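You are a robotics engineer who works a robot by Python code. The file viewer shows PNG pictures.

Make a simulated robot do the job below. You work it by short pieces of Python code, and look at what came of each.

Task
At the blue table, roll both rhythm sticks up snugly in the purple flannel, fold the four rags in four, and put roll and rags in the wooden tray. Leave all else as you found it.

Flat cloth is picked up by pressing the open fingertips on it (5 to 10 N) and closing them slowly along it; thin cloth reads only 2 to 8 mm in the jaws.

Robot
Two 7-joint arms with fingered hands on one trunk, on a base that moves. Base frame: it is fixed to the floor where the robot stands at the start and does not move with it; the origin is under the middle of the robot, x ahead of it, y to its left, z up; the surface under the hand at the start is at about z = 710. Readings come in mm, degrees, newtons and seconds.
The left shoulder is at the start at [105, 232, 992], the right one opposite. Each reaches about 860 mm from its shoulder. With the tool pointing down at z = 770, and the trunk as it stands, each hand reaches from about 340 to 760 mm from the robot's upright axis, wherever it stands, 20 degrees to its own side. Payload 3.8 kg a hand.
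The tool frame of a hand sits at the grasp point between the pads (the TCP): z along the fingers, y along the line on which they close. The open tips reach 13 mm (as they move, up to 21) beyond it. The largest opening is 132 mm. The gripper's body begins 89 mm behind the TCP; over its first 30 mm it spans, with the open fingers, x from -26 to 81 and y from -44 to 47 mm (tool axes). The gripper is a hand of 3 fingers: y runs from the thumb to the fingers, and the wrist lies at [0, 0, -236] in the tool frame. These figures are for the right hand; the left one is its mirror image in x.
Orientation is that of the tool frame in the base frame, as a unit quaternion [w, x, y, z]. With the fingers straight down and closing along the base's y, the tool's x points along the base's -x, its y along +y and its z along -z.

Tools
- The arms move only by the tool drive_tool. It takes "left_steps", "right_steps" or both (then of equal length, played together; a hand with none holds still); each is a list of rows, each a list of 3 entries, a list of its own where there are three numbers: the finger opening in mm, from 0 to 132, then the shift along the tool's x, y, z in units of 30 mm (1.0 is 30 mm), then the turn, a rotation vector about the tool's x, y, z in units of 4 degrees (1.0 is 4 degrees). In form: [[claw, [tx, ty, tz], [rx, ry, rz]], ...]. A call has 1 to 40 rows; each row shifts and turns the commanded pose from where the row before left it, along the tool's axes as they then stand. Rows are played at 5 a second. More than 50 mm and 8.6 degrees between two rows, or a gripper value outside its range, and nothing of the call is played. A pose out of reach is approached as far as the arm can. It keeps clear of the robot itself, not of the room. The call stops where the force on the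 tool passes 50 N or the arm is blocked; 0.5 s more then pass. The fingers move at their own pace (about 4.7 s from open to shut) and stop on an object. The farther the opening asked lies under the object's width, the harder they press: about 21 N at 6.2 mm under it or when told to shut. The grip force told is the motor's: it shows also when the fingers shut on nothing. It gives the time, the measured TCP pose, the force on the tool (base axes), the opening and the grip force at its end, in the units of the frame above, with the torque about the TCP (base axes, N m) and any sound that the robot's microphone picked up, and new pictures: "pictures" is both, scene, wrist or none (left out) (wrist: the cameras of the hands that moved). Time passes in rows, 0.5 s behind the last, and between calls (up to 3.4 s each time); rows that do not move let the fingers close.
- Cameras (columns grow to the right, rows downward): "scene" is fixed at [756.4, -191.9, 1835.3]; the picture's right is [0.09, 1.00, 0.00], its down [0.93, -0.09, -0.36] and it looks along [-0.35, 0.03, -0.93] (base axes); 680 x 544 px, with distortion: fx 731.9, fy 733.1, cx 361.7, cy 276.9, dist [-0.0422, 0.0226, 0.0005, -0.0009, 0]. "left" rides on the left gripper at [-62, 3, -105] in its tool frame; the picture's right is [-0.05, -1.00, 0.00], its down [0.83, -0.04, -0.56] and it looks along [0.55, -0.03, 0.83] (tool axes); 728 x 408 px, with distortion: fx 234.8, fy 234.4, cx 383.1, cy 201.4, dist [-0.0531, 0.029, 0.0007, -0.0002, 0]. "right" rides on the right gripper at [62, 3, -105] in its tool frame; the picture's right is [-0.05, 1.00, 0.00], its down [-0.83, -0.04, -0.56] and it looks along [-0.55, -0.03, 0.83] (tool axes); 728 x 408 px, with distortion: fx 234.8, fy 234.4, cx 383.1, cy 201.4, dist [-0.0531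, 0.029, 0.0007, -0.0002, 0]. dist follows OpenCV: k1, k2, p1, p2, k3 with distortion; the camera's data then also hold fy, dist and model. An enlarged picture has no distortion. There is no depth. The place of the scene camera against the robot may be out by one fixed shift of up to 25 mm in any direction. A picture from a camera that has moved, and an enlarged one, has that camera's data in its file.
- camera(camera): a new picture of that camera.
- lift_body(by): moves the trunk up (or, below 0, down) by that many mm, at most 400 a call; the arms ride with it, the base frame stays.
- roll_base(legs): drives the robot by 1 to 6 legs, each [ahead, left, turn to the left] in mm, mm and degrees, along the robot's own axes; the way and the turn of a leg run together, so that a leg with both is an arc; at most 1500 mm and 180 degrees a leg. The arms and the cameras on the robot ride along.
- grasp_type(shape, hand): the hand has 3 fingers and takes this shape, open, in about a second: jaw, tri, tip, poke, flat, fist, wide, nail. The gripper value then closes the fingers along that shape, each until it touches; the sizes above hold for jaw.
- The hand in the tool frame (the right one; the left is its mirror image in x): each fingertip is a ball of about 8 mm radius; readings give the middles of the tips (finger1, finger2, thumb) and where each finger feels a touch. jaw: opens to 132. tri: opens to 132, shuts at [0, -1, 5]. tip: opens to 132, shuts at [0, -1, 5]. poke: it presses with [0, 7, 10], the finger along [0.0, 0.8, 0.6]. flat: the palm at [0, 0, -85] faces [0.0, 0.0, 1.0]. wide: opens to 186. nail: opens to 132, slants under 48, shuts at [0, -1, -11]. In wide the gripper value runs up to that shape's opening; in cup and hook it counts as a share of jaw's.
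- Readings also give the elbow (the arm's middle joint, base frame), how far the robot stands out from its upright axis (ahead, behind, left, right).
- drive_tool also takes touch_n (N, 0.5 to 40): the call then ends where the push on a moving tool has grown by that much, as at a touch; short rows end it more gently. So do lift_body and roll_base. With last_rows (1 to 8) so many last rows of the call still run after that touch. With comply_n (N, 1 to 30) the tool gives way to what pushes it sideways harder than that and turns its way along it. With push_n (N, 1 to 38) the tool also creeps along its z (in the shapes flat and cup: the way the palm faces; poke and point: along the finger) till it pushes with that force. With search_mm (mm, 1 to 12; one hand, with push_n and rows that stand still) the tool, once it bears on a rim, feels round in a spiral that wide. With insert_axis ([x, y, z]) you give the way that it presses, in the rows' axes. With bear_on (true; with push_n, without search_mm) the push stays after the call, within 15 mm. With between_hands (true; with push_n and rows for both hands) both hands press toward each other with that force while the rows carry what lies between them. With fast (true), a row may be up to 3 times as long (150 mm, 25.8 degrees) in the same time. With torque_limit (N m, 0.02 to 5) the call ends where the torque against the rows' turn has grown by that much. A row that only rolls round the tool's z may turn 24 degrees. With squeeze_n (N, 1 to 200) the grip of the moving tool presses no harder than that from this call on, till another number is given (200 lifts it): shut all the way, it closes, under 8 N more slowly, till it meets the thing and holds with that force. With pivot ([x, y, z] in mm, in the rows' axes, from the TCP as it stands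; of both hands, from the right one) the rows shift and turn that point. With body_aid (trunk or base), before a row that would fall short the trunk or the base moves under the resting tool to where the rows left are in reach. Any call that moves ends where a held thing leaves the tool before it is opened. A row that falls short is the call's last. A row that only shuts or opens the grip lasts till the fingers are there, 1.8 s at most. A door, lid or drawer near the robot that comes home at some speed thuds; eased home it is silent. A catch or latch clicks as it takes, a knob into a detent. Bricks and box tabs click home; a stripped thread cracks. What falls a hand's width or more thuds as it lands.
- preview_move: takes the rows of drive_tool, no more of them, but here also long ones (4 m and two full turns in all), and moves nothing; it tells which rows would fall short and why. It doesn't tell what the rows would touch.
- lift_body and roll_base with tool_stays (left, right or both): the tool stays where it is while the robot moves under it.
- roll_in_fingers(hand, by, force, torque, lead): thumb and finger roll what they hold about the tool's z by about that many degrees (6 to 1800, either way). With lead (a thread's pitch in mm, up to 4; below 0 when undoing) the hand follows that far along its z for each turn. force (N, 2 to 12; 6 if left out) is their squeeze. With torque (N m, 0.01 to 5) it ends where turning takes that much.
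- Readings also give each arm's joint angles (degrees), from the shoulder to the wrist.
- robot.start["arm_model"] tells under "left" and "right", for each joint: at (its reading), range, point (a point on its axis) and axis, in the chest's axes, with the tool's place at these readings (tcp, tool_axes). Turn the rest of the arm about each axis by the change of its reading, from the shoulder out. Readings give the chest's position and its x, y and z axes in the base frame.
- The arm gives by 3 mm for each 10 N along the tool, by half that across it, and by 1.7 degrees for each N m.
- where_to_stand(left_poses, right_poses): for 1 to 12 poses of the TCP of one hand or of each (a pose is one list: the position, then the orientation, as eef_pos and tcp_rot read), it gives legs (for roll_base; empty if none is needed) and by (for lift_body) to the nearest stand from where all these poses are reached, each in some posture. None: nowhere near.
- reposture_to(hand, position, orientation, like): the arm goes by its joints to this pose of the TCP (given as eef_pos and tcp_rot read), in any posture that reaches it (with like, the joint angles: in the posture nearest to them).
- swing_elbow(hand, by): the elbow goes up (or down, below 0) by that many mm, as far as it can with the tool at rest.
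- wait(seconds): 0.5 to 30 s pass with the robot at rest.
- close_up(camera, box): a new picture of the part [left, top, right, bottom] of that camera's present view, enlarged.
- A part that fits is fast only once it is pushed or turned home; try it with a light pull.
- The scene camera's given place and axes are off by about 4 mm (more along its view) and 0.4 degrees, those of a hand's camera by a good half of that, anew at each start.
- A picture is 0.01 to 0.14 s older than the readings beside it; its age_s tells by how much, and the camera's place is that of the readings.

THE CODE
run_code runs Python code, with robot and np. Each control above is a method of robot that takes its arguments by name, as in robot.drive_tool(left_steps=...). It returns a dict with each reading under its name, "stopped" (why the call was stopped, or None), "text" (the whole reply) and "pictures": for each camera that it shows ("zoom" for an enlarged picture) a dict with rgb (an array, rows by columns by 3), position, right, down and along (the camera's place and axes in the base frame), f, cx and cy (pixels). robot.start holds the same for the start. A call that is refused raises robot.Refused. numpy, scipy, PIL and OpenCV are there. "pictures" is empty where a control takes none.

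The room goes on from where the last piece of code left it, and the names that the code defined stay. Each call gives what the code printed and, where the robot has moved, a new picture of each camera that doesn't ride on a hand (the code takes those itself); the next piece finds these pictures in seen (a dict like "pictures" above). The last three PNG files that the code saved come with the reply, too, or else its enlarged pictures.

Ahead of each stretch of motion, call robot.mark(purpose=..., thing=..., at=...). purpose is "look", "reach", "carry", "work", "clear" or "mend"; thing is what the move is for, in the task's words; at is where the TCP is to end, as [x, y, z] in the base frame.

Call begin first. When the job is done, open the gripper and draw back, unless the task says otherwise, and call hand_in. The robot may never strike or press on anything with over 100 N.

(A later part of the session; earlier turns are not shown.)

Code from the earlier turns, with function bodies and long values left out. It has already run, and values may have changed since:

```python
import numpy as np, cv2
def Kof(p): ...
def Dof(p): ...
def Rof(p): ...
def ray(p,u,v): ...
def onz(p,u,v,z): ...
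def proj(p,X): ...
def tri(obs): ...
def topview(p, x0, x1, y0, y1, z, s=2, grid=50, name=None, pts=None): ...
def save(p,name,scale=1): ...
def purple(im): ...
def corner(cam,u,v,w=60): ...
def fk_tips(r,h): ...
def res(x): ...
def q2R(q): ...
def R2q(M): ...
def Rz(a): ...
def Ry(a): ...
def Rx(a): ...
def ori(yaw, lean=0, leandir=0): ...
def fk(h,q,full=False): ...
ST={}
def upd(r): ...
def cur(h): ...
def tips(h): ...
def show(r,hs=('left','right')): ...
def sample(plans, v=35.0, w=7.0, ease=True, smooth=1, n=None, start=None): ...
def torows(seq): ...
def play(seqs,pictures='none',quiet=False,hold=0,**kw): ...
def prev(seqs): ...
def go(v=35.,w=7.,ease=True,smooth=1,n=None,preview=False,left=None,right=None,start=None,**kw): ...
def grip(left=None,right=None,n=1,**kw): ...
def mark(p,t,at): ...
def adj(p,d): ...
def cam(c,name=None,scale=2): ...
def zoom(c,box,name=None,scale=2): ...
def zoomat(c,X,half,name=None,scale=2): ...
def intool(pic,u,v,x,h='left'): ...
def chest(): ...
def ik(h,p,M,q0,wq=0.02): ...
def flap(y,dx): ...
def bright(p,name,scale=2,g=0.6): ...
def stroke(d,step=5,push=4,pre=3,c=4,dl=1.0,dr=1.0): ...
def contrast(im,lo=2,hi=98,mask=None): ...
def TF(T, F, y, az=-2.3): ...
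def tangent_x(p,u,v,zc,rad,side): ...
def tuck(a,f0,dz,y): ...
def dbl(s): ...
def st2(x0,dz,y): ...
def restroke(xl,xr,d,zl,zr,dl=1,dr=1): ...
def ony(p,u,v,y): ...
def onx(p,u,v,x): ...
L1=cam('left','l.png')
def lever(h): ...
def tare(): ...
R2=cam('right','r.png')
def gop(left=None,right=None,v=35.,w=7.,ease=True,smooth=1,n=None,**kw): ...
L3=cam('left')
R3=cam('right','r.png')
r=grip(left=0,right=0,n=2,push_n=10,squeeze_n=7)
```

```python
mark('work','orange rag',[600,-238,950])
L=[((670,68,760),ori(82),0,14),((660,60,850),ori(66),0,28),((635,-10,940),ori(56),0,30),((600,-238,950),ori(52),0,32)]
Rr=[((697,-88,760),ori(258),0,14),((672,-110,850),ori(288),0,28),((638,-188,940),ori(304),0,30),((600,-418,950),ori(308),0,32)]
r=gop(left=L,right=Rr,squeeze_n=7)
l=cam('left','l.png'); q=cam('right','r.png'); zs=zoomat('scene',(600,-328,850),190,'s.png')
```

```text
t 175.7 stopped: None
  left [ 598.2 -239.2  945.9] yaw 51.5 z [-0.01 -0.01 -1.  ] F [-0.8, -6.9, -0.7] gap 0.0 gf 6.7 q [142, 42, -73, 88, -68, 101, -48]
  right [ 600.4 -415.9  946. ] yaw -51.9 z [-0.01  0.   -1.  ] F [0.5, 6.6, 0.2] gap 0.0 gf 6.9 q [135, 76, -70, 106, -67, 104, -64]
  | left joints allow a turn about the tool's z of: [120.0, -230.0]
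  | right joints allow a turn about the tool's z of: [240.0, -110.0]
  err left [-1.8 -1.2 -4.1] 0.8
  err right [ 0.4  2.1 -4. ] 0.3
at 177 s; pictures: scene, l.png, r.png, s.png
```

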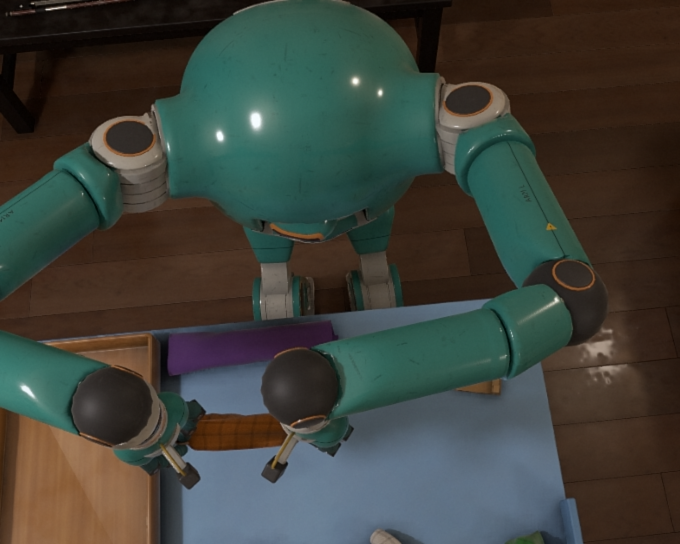

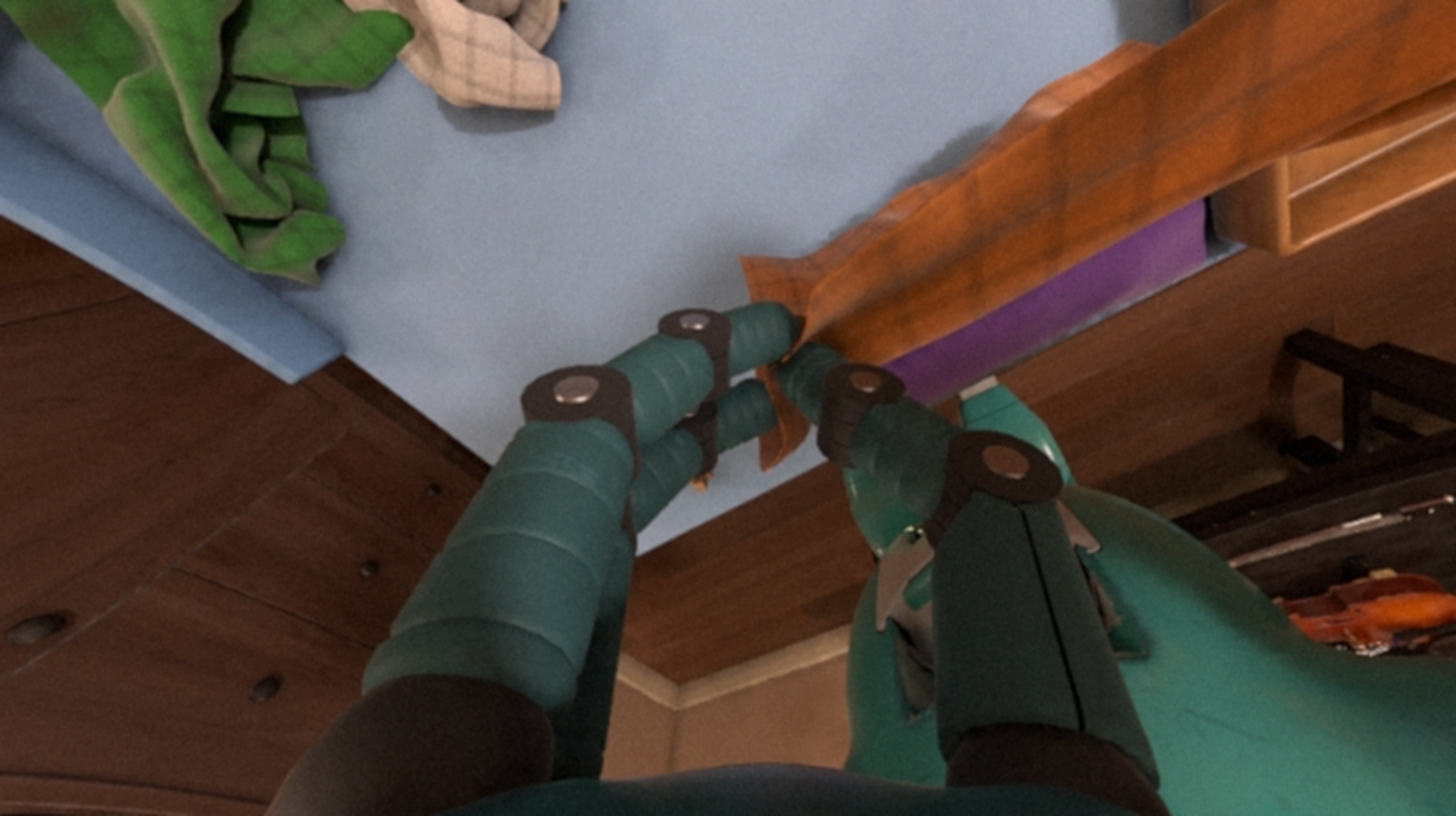

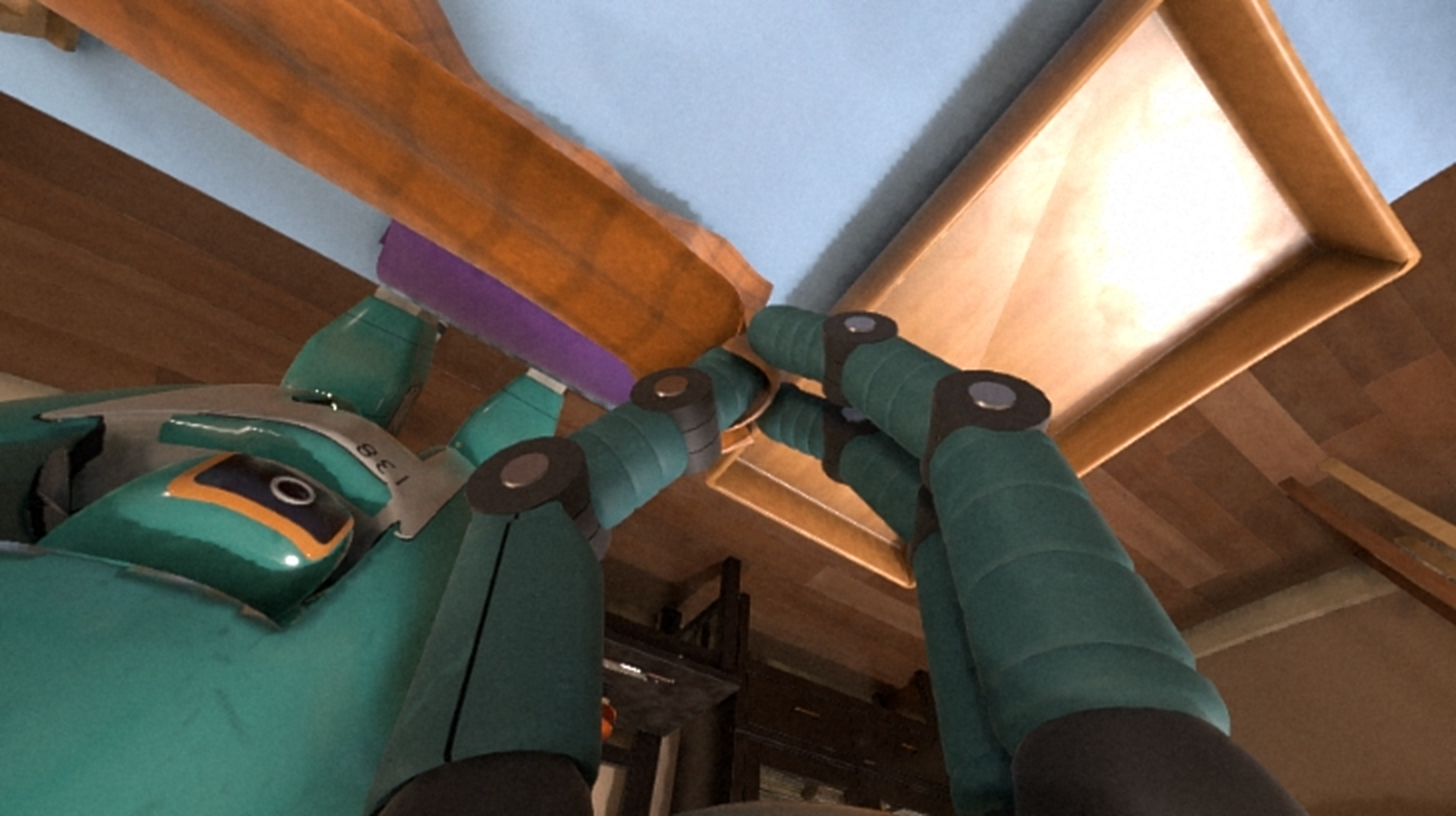

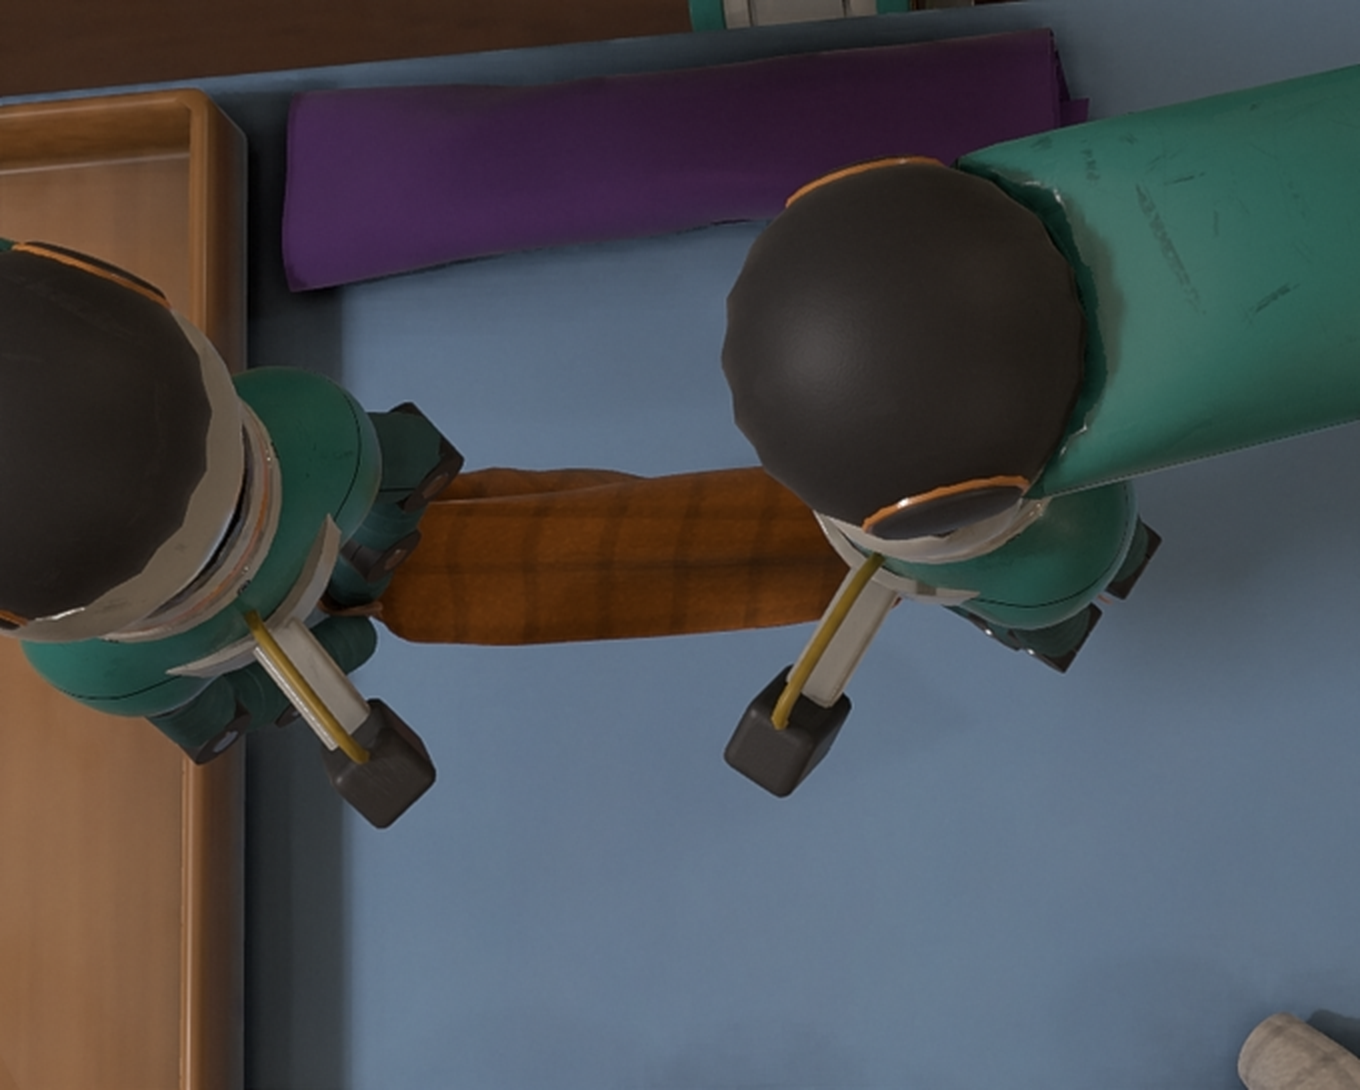

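```python
zl=zoomat('left',(600,-328,730),170,'l.png'); zr=zoomat('right',(600,-328,730),170,'r.png')
for zz in (715,730,745): print(zz,onz(l,741/2,257/2,zz).round(0),onz(q,772/2,287/2,zz).round(0),onz(l,1135/2,42/2,zz).round(0))
```

```text
715 [ 578. -205.  715.] [ 555. -453.  715.] [ 545. -466.  715.]
730 [ 581. -208.  730.] [ 559. -450.  730.] [ 550. -457.  730.]
745 [ 585. -211.  745.] [ 563. -446.  745.] [ 555. -449.  745.]
at 177 s; pictures: l.png, r.png
```

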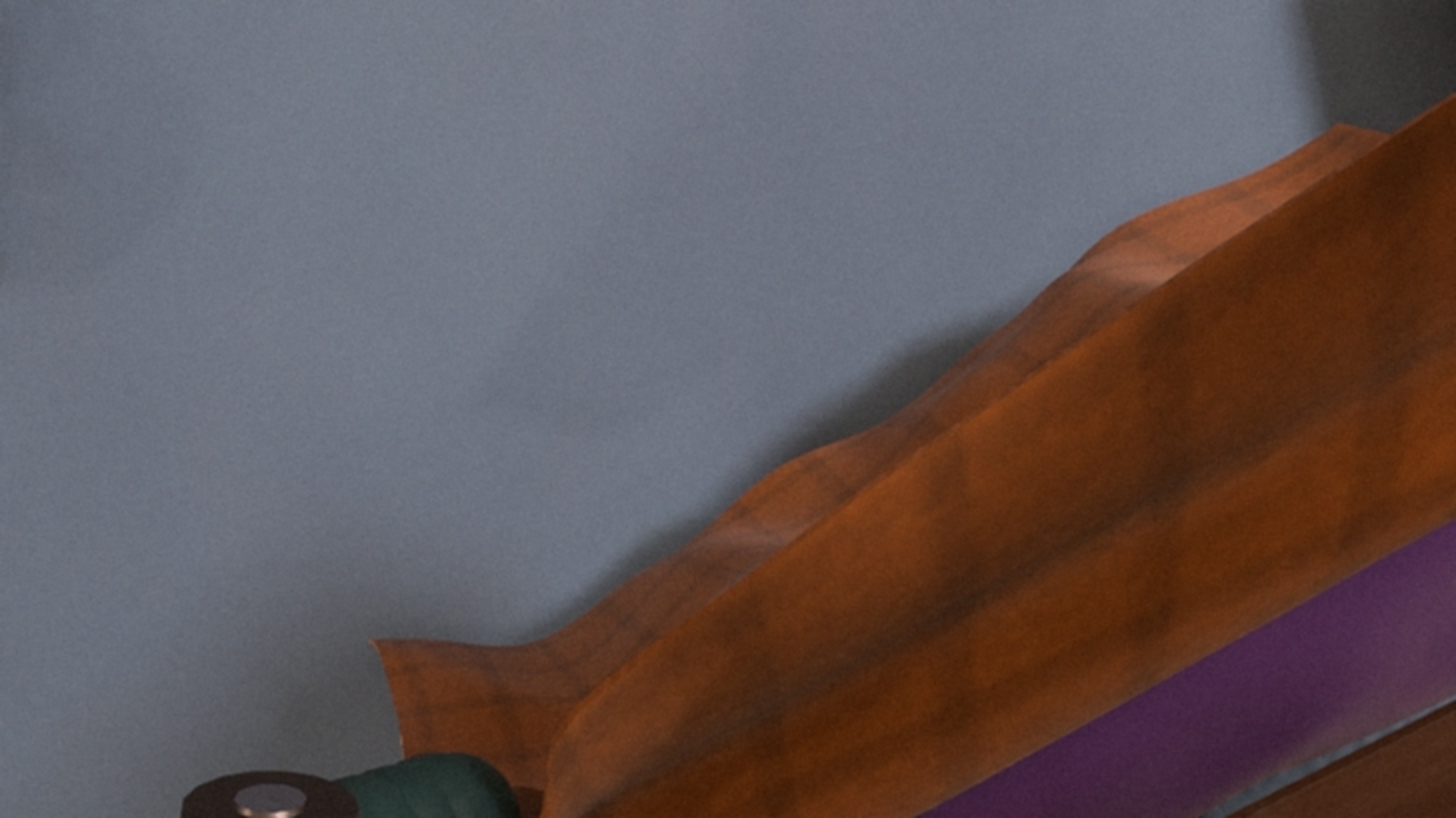

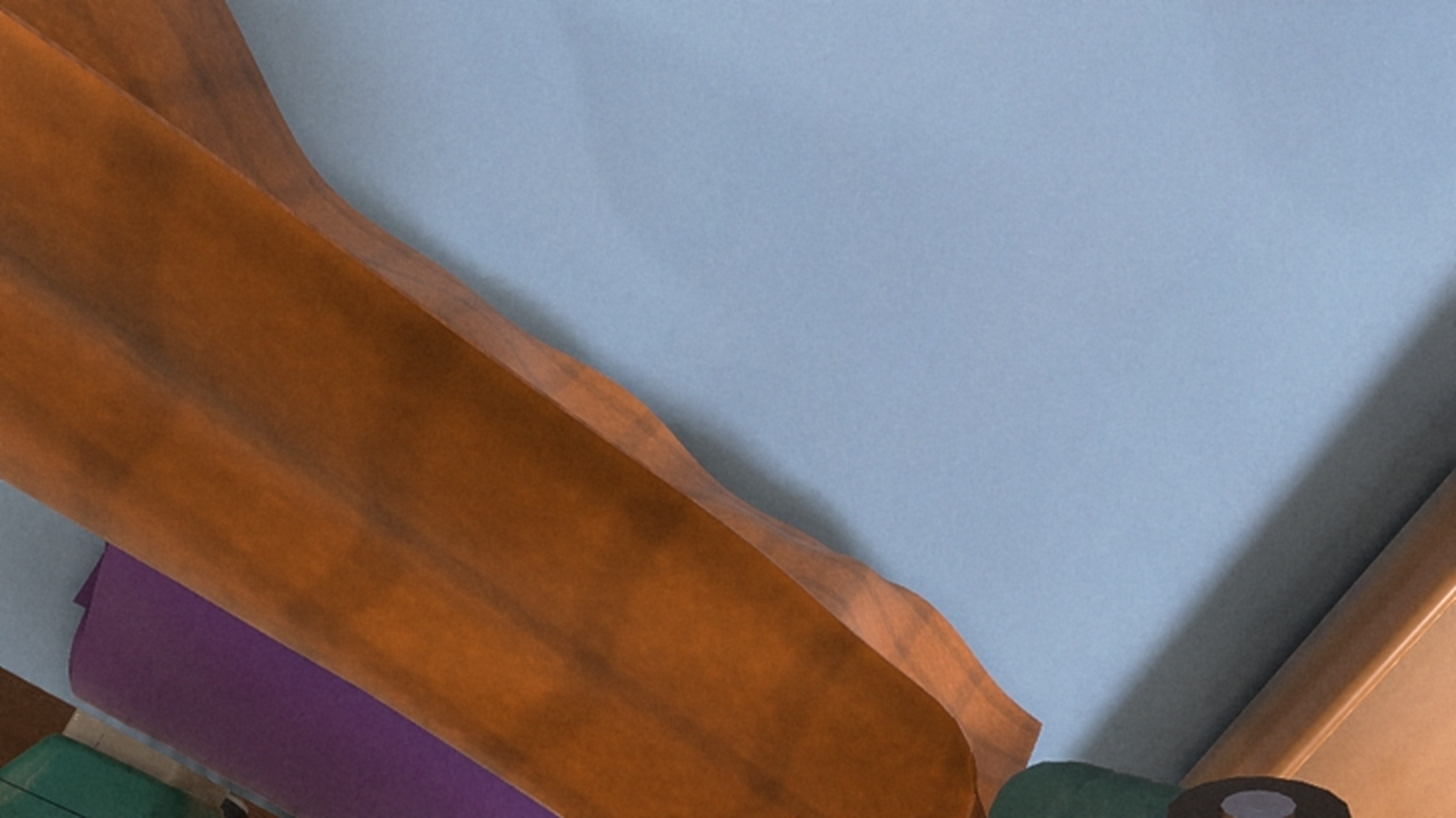

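```python
print('top edge',onz(zs,600/2,640/2,935).round(0),onz(l,1000/2,148/2,935).round(0),onz(q,450/2,70/2,935).round(0))
def two(pts,yc,d,yl=52,yr=308,dx=0):
    L=[((x-dx/2,yc+d/2,z),ori(yl),0,v) for x,z,v in pts]; R_=[((x+dx/2,yc-d/2,z),ori(yr),0,v) for x,z,v in pts]
    return dict(left=L,right=R_)
mark('work','orange rag',[503,-242,797])
r=gop(**two([(638,926,16),(620,903,14),(503,797,18)],-327.5,170),squeeze_n=7)
l=cam('left','l.png'); q=cam('right','r.png'); zs=zoomat('scene',(540,-328,730),180,'s.png')
```

```text
top edge [ 611. -339.  935.] [ 612. -312.  935.] [ 618. -325.  935.]
t 180.4 stopped: None
  left [ 504.3 -241.4  797. ] yaw 52.1 z [ 0.01  0.   -1.  ] F [-0.5, -3.9, -0.4] gap 0.0 gf 6.5 q [131, 42, -79, 117, -80, 85, -25]
  right [ 504.  -414.1  797.4] yaw -52.1 z [-0. -0. -1.] F [0.4, 3.2, 0.4] gap 0.0 gf 7.5 q [120, 84, -74, 137, -79, 86, -47]
  | left joints allow a turn about the tool's z of: [140.0, -200.0]
  | right joints allow a turn about the tool's z of: [220.0, -120.0]
  err left [1.3 1.1 0. ] 0.3
  err right [ 1.  -1.6  0.4] 0.2
at 180 s; pictures: scene, l.png, r.png, s.png
```

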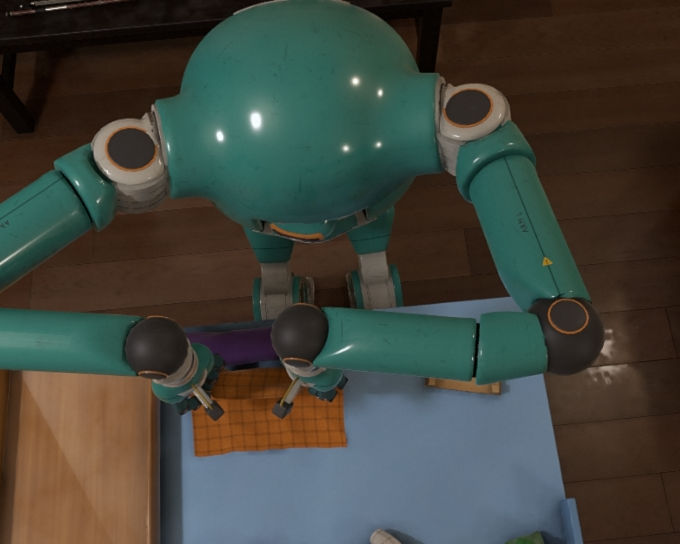

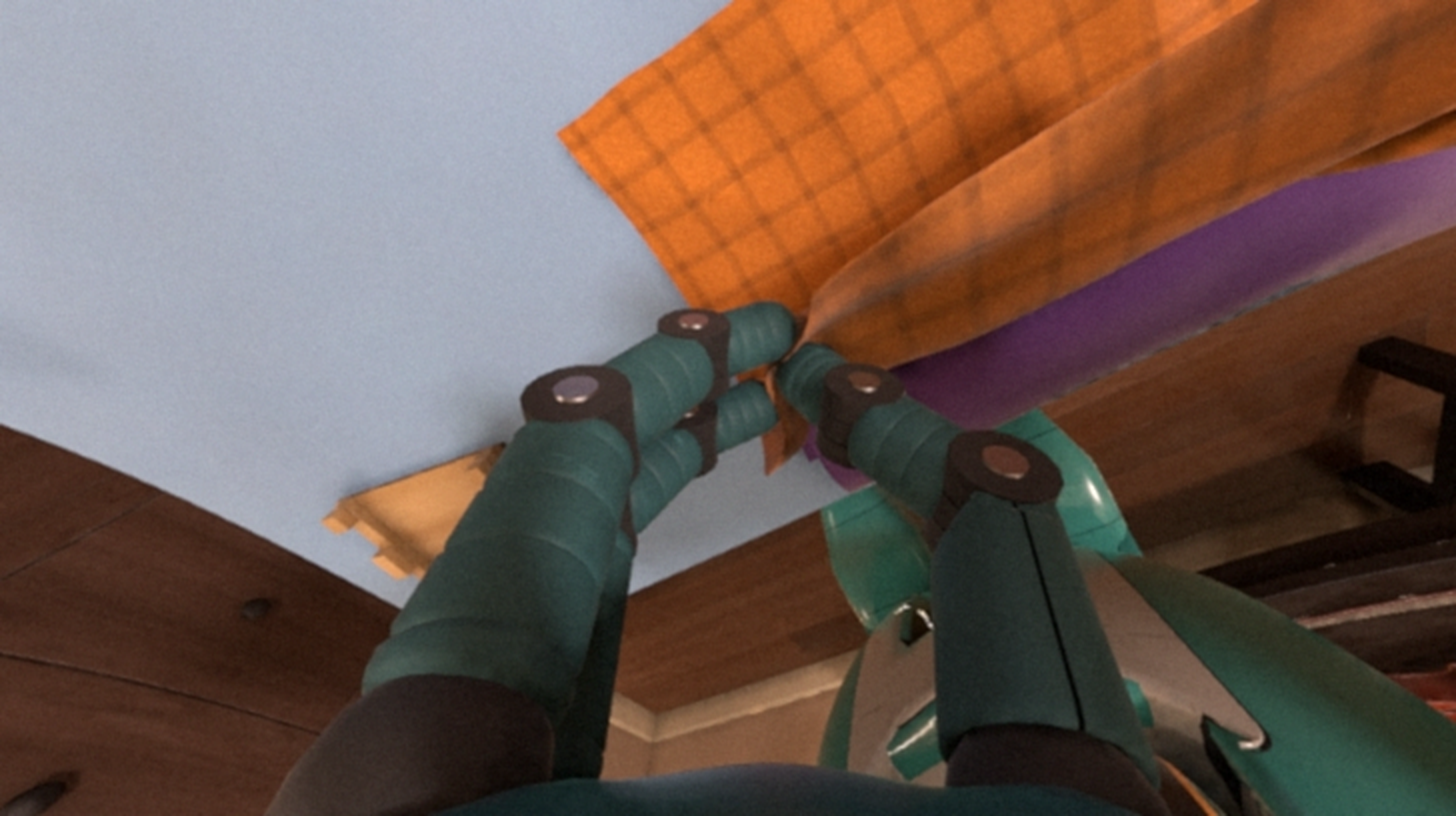

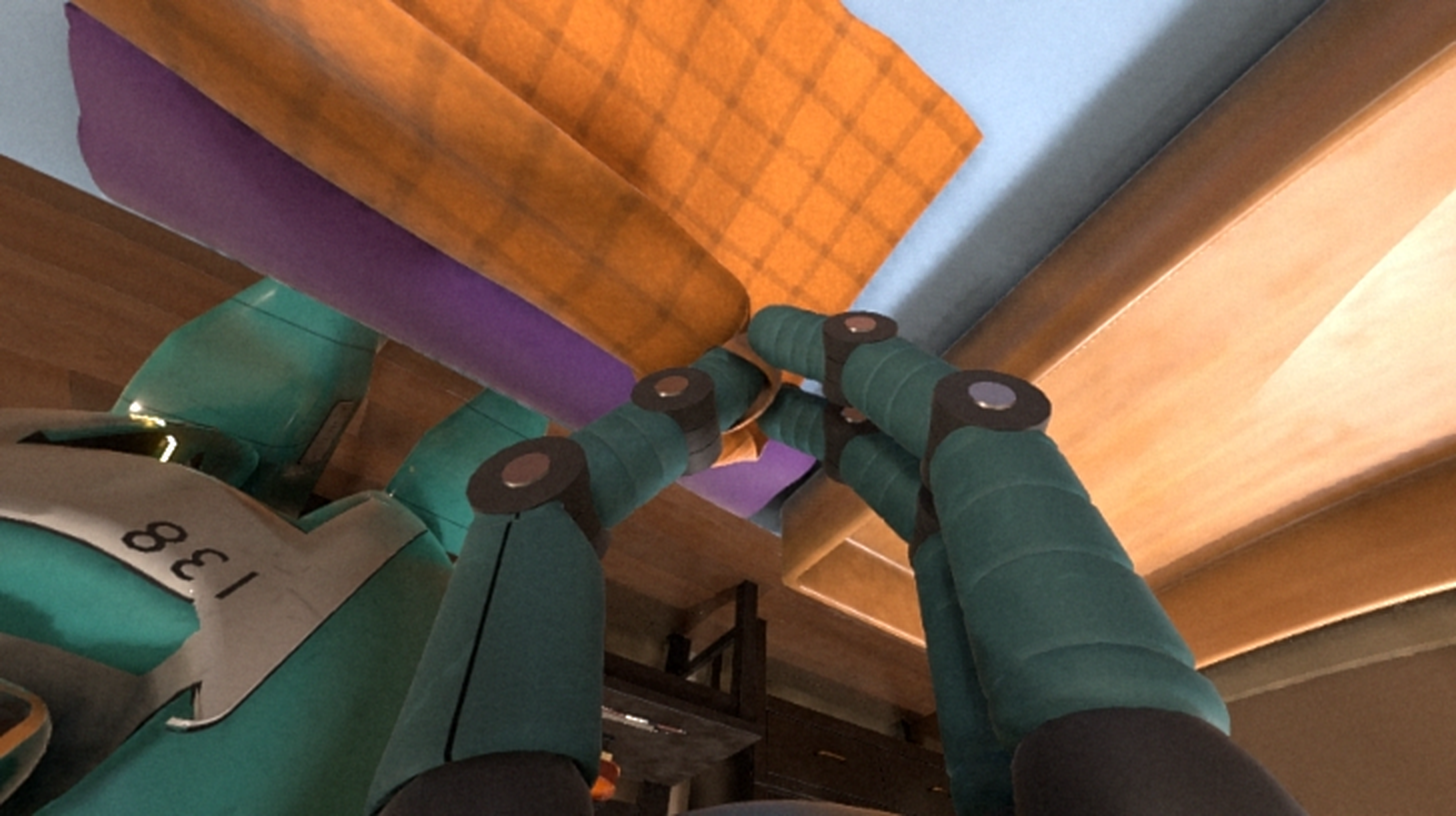

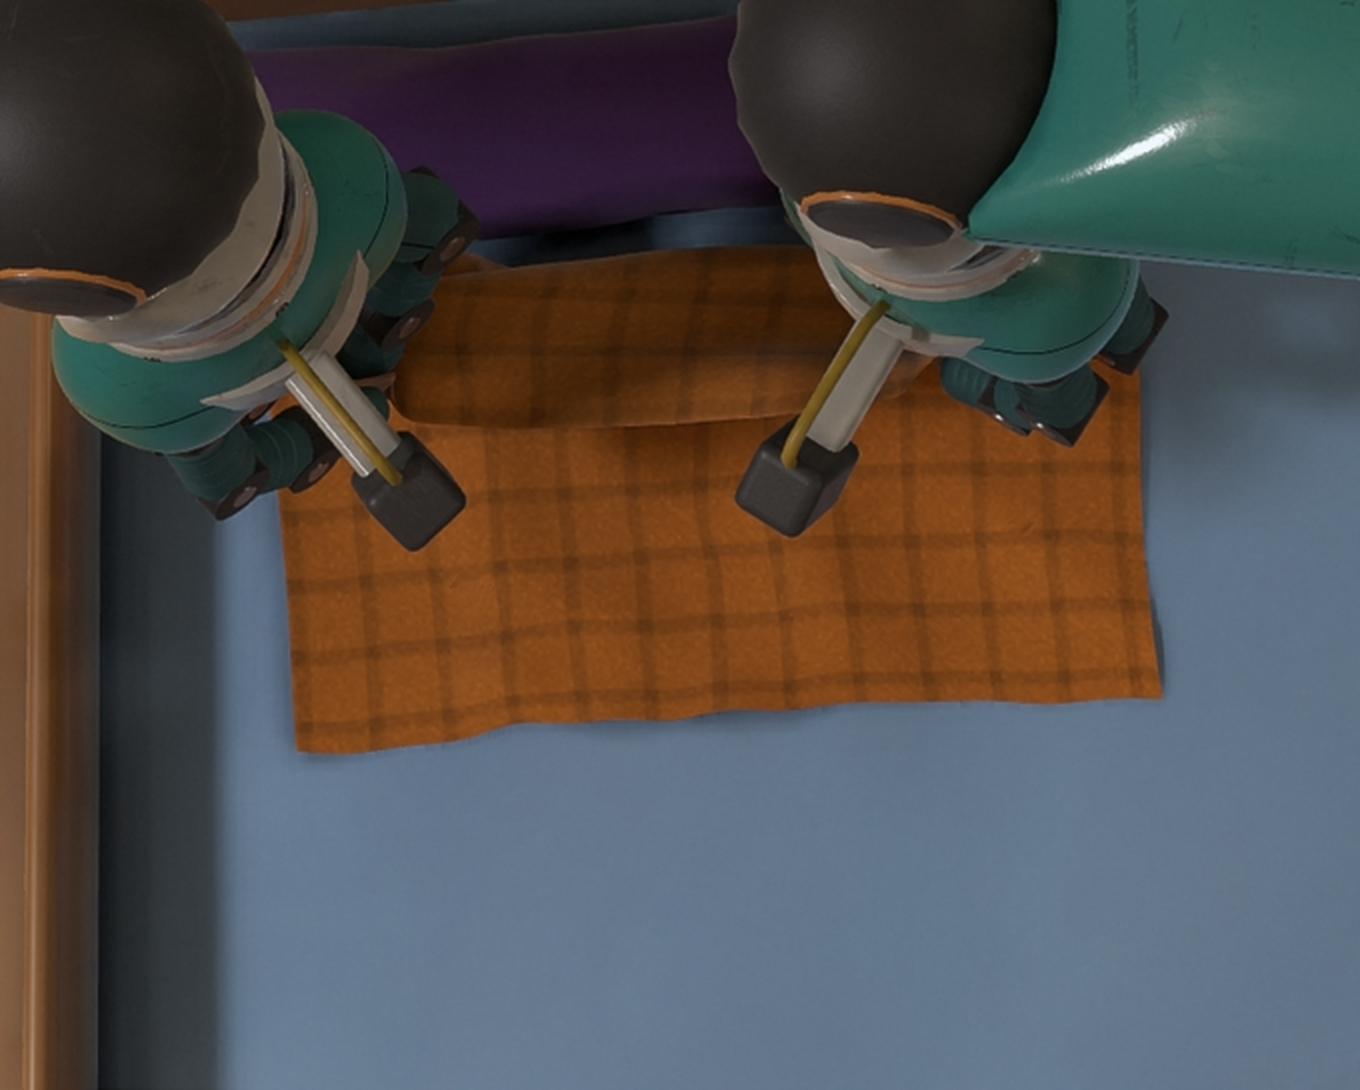

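```python
CLc=onz(l,559/2,133/2,711); CRc=onz(q,982/2,135/2,712)
print(CLc,CRc,onz(zs,1162/2,697/2,711),onz(zs,297/2,751/2,711))
print('sides',onz(l,690/2,305/2,711),onz(q,852/2,305/2,712))
```

```text
[ 590.12909359 -209.78722728  711.        ] [ 589.73172085 -448.07684419  712.        ] [ 590.7002687  -205.53208319  711.        ] [ 580.79679222 -436.04058645  711.        ]
sides [ 512.42606948 -206.10998868  711.        ] [ 513.86686826 -452.0839922   712.        ]
at 180 s; pictures: none, as the robot has not moved
```

```python
mark('work','orange rag',[558,-243,731])
r=gop(**two([(525,791,14),(544,772,14),(555,748,12),(558.5,731,8)],-328.8,169.5),squeeze_n=7)
l=cam('left','l.png'); q=cam('right','r.png'); zs=zoomat('scene',(540,-328,730),160,'s.png')
```

```text
t 182.6 stopped: None
  left [ 558.9 -242.8  730. ] yaw 52.1 z [-0.01  0.   -1.  ] F [-0.4, -2.0, -0.3] gap 0.0 gf 6.8 q [125, 40, -85, 106, -87, 81, -35]
  right [ 558.6 -413.7  729.5] yaw -52.2 z [-0.   -0.01 -1.  ] F [0.0, 1.2, 0.3] gap 0.0 gf 7.4 q [113, 77, -80, 126, -89, 81, -53]
  | left joints allow a turn about the tool's z of: [130.0, -210.0]
  | right joints allow a turn about the tool's z of: [220.0, -110.0]
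  err left [ 0.4  1.2 -1. ] 0.5
  err right [ 0.1 -0.1 -1.5] 0.5
at 183 s; pictures: scene, l.png, r.png, s.png
```

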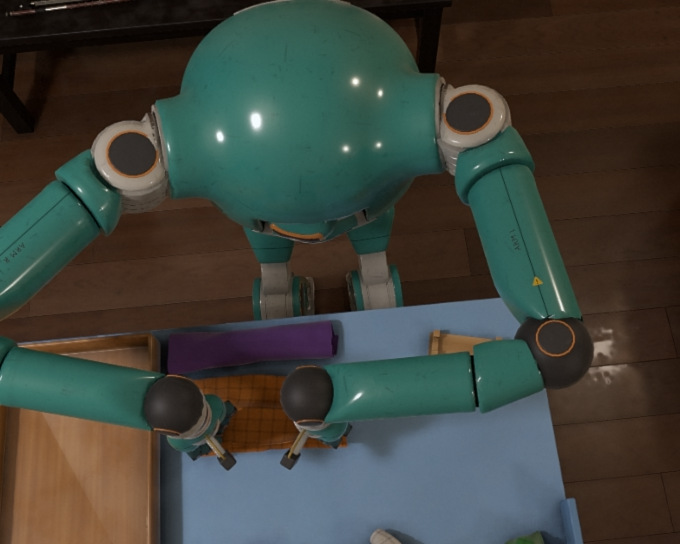

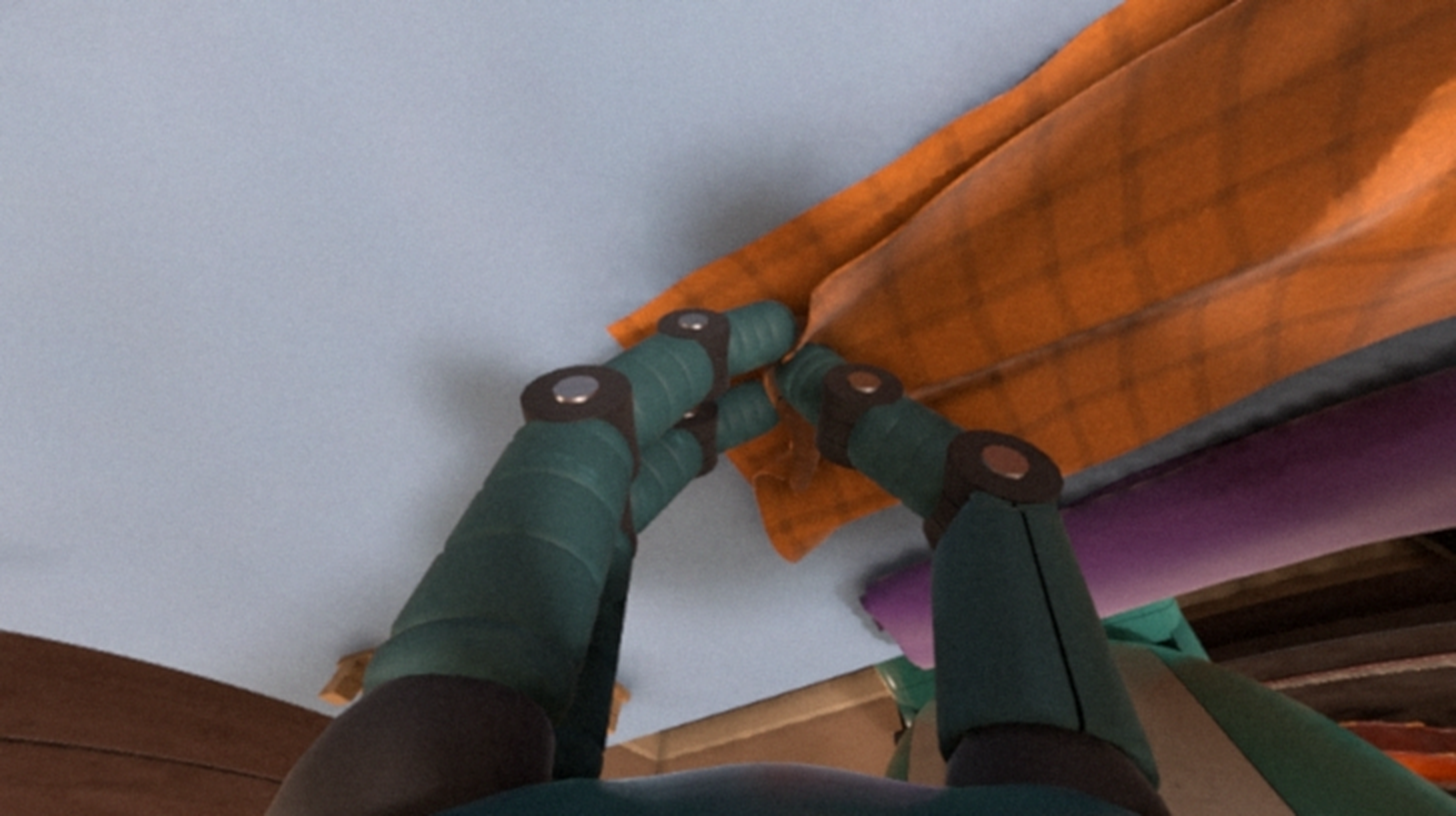

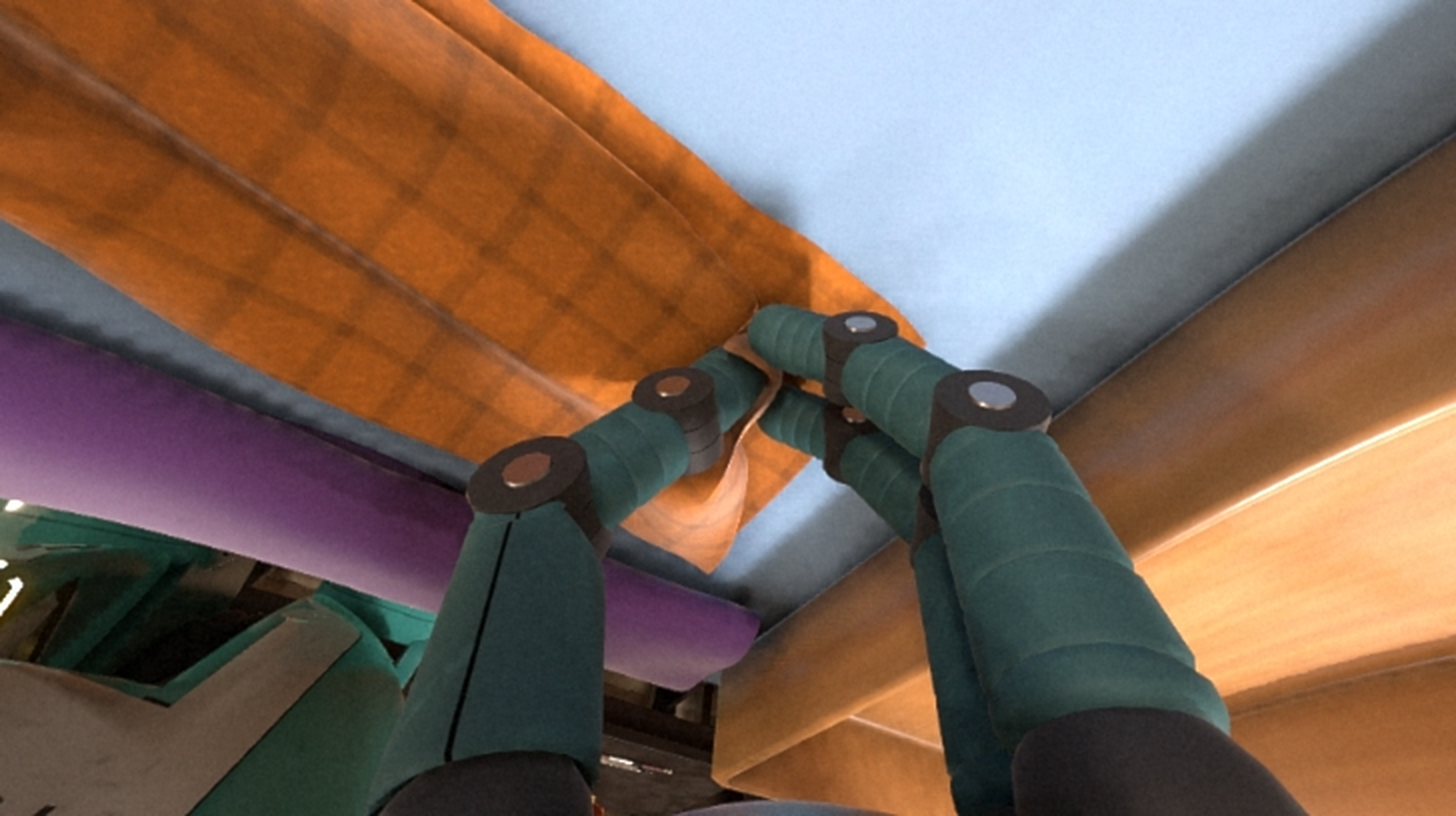

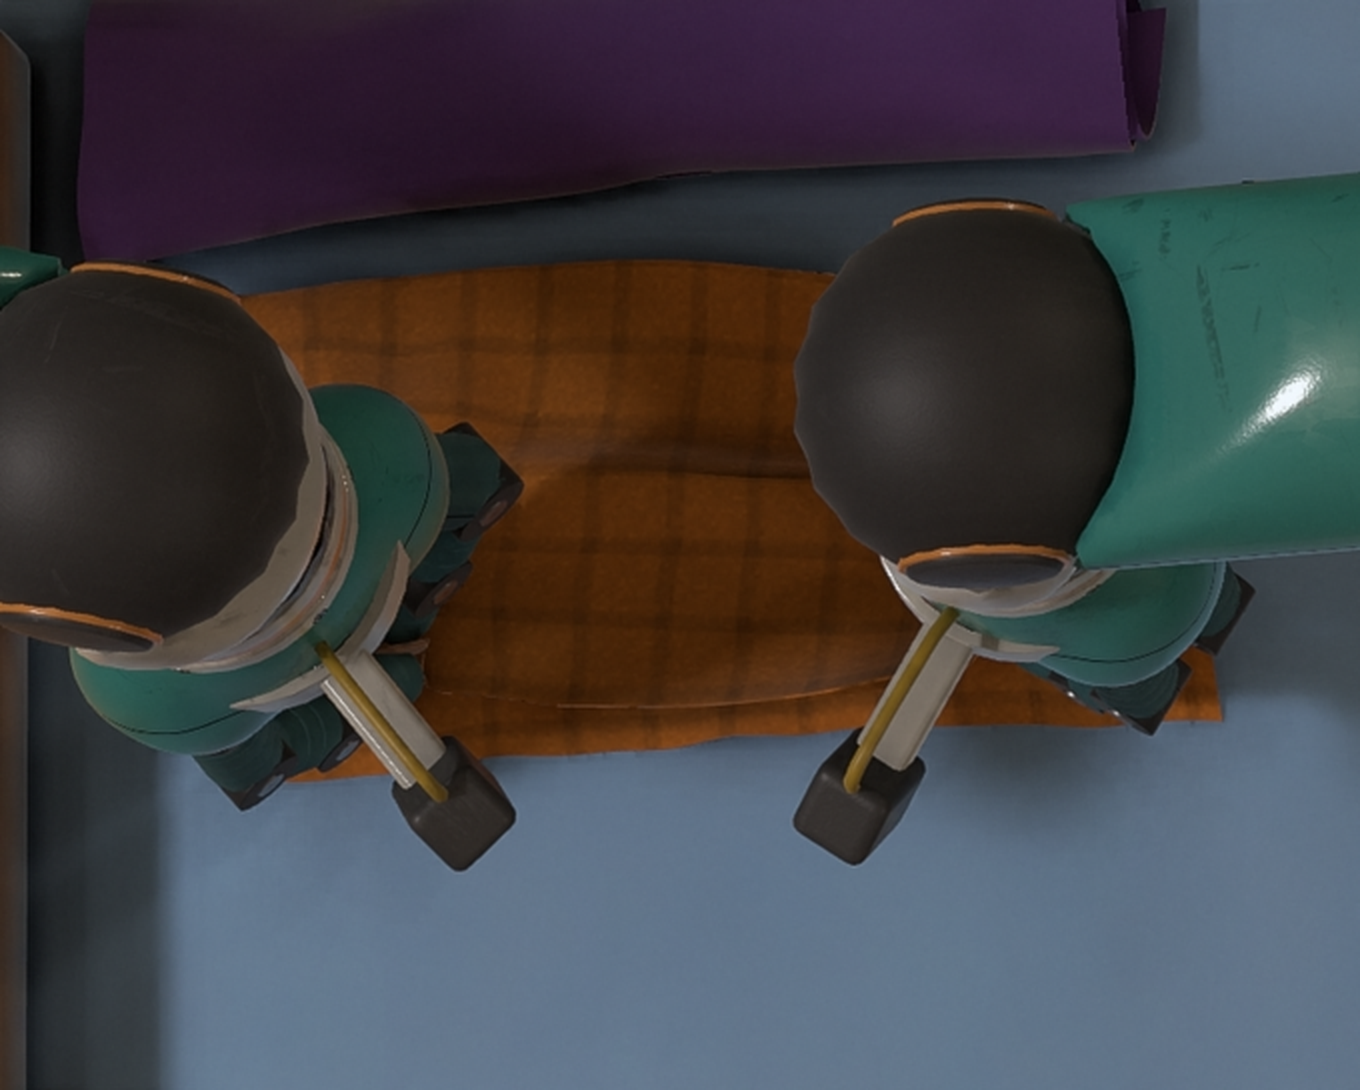

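```python
def release(hs,op=30,out=13,rise=3,n=5):
    s={}
    for h in hs:
        p,M=cur(h); y=M[:,1].copy(); y[2]=0
        s[h]=[(p+y*out*k/n+np.array([0,0,rise*k/n]),M,op) for k in range(n+1)]
    return play(s)
r=gop(**two([(565.5,730,5)],-328.4,170.5),squeeze_n=7,ease=False)
mark('clear','orange rag',[575,-232,775])
r=release(['left','right'])
l=cam('left','l.png'); q=cam('right','r.png')
```

```text
t 183.5 stopped: None
  left [ 565.2 -243.1  729.8] yaw 52.1 z [ 0.  0. -1.] F [-0.5, -2.0, -0.2] gap 0.0 gf 6.9 q [124, 40, -85, 106, -87, 81, -35]
  right [ 565.3 -414.1  730.2] yaw -51.7 z [-0.  0. -1.] F [-0.3, 1.2, 0.1] gap 0.0 gf 7.5 q [113, 77, -80, 125, -89, 80, -55]
  | left joints allow a turn about the tool's z of: [130.0, -210.0]
  | right joints allow a turn about the tool's z of: [220.0, -110.0]
t 184.9 stopped: None
  left [ 573.1 -233.2  732.2] yaw 52.1 z [ 0.  0. -1.] F [-0.4, -0.4, -0.4] gap 29.8 gf 0.0 q [124, 42, -84, 106, -87, 81, -37]
  right [ 573.  -424.1  733.2] yaw -51.6 z [-0.  0. -1.] F [0.0, -0.2, 0.2] gap 29.0 gf 0.1 q [113, 79, -79, 123, -88, 80, -58]
  | left joints allow a turn about the tool's z of: [130.0, -210.0]
  | right joints allow a turn about the tool's z of: [230.0, -110.0]
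at 185 s; pictures: scene, l.png, r.png
```

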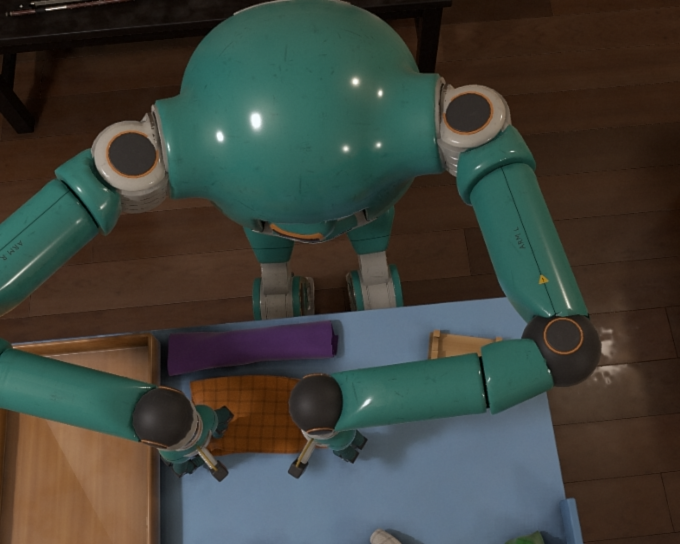

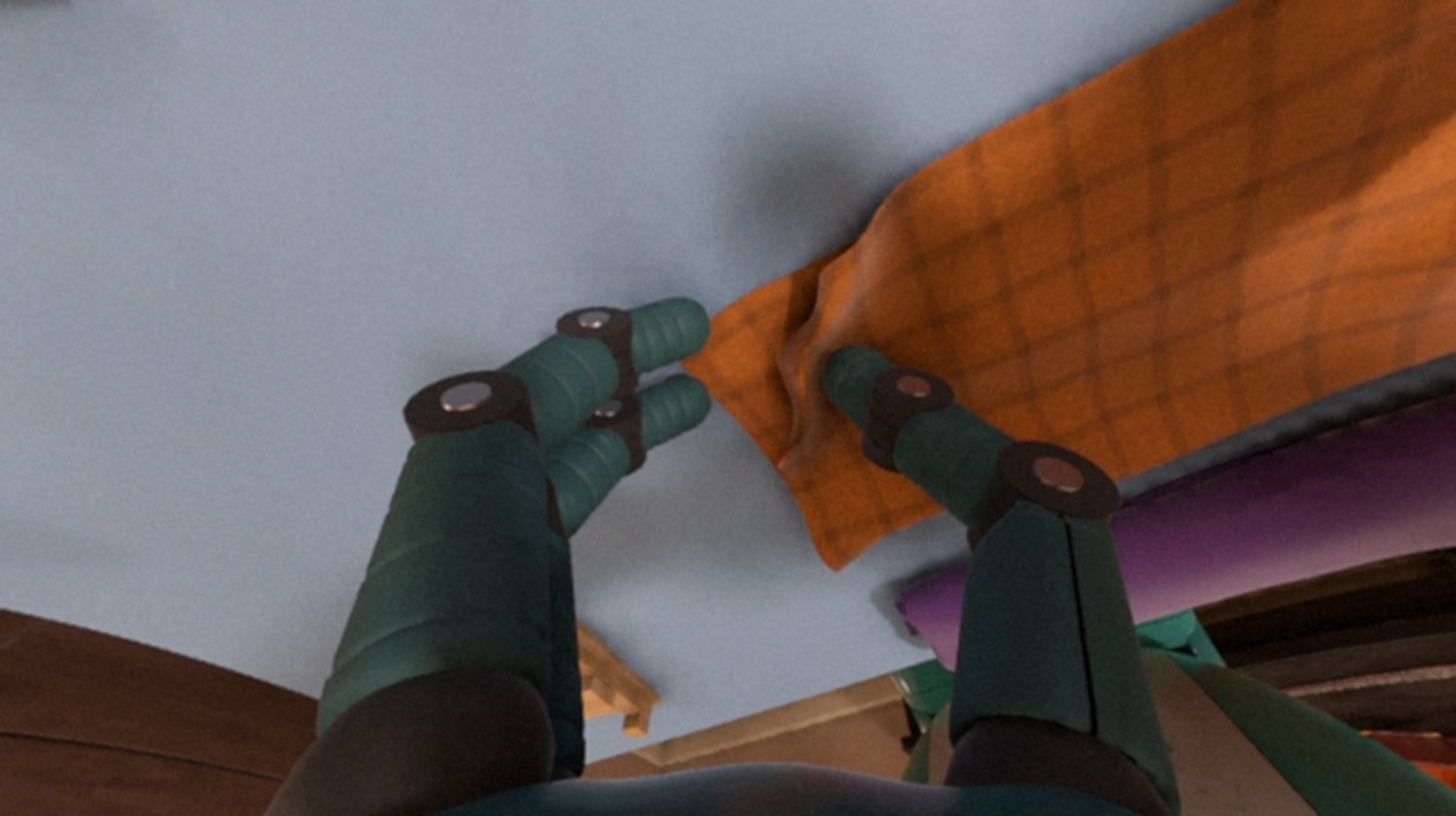

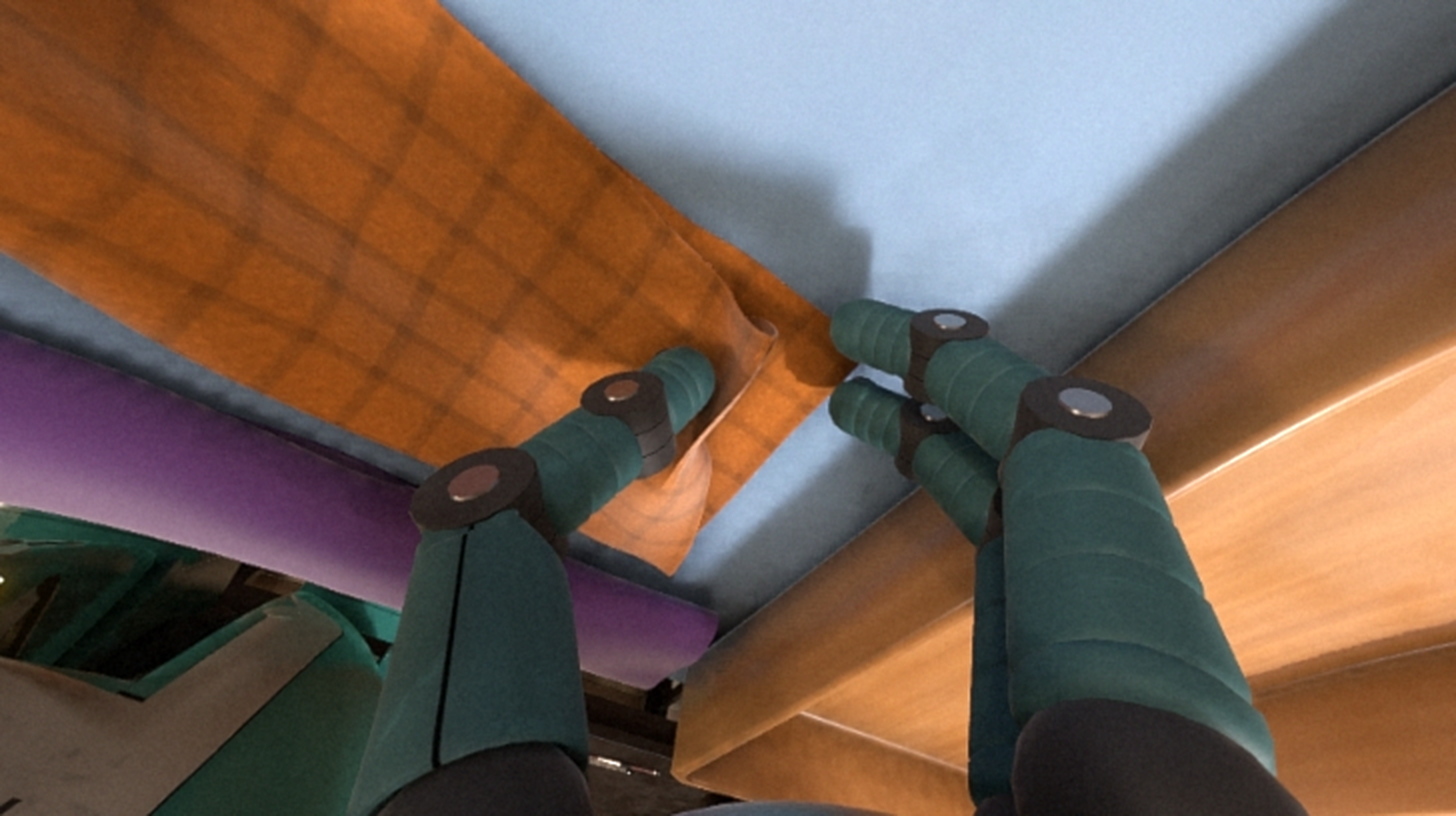

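```python
zl=zoomat('left',cur('left')[0]-[0,0,15],50); zr=zoomat('right',cur('right')[0]-[0,0,15],50)
bright(zl,'l.png',2,0.6); bright(zr,'r.png',2,0.7)
zs=zoomat('scene',(560,-420,720),70); bright(zs,'s.png',2,0.6)
```

```text
at 185 s; pictures: l.png, r.png, s.png
```

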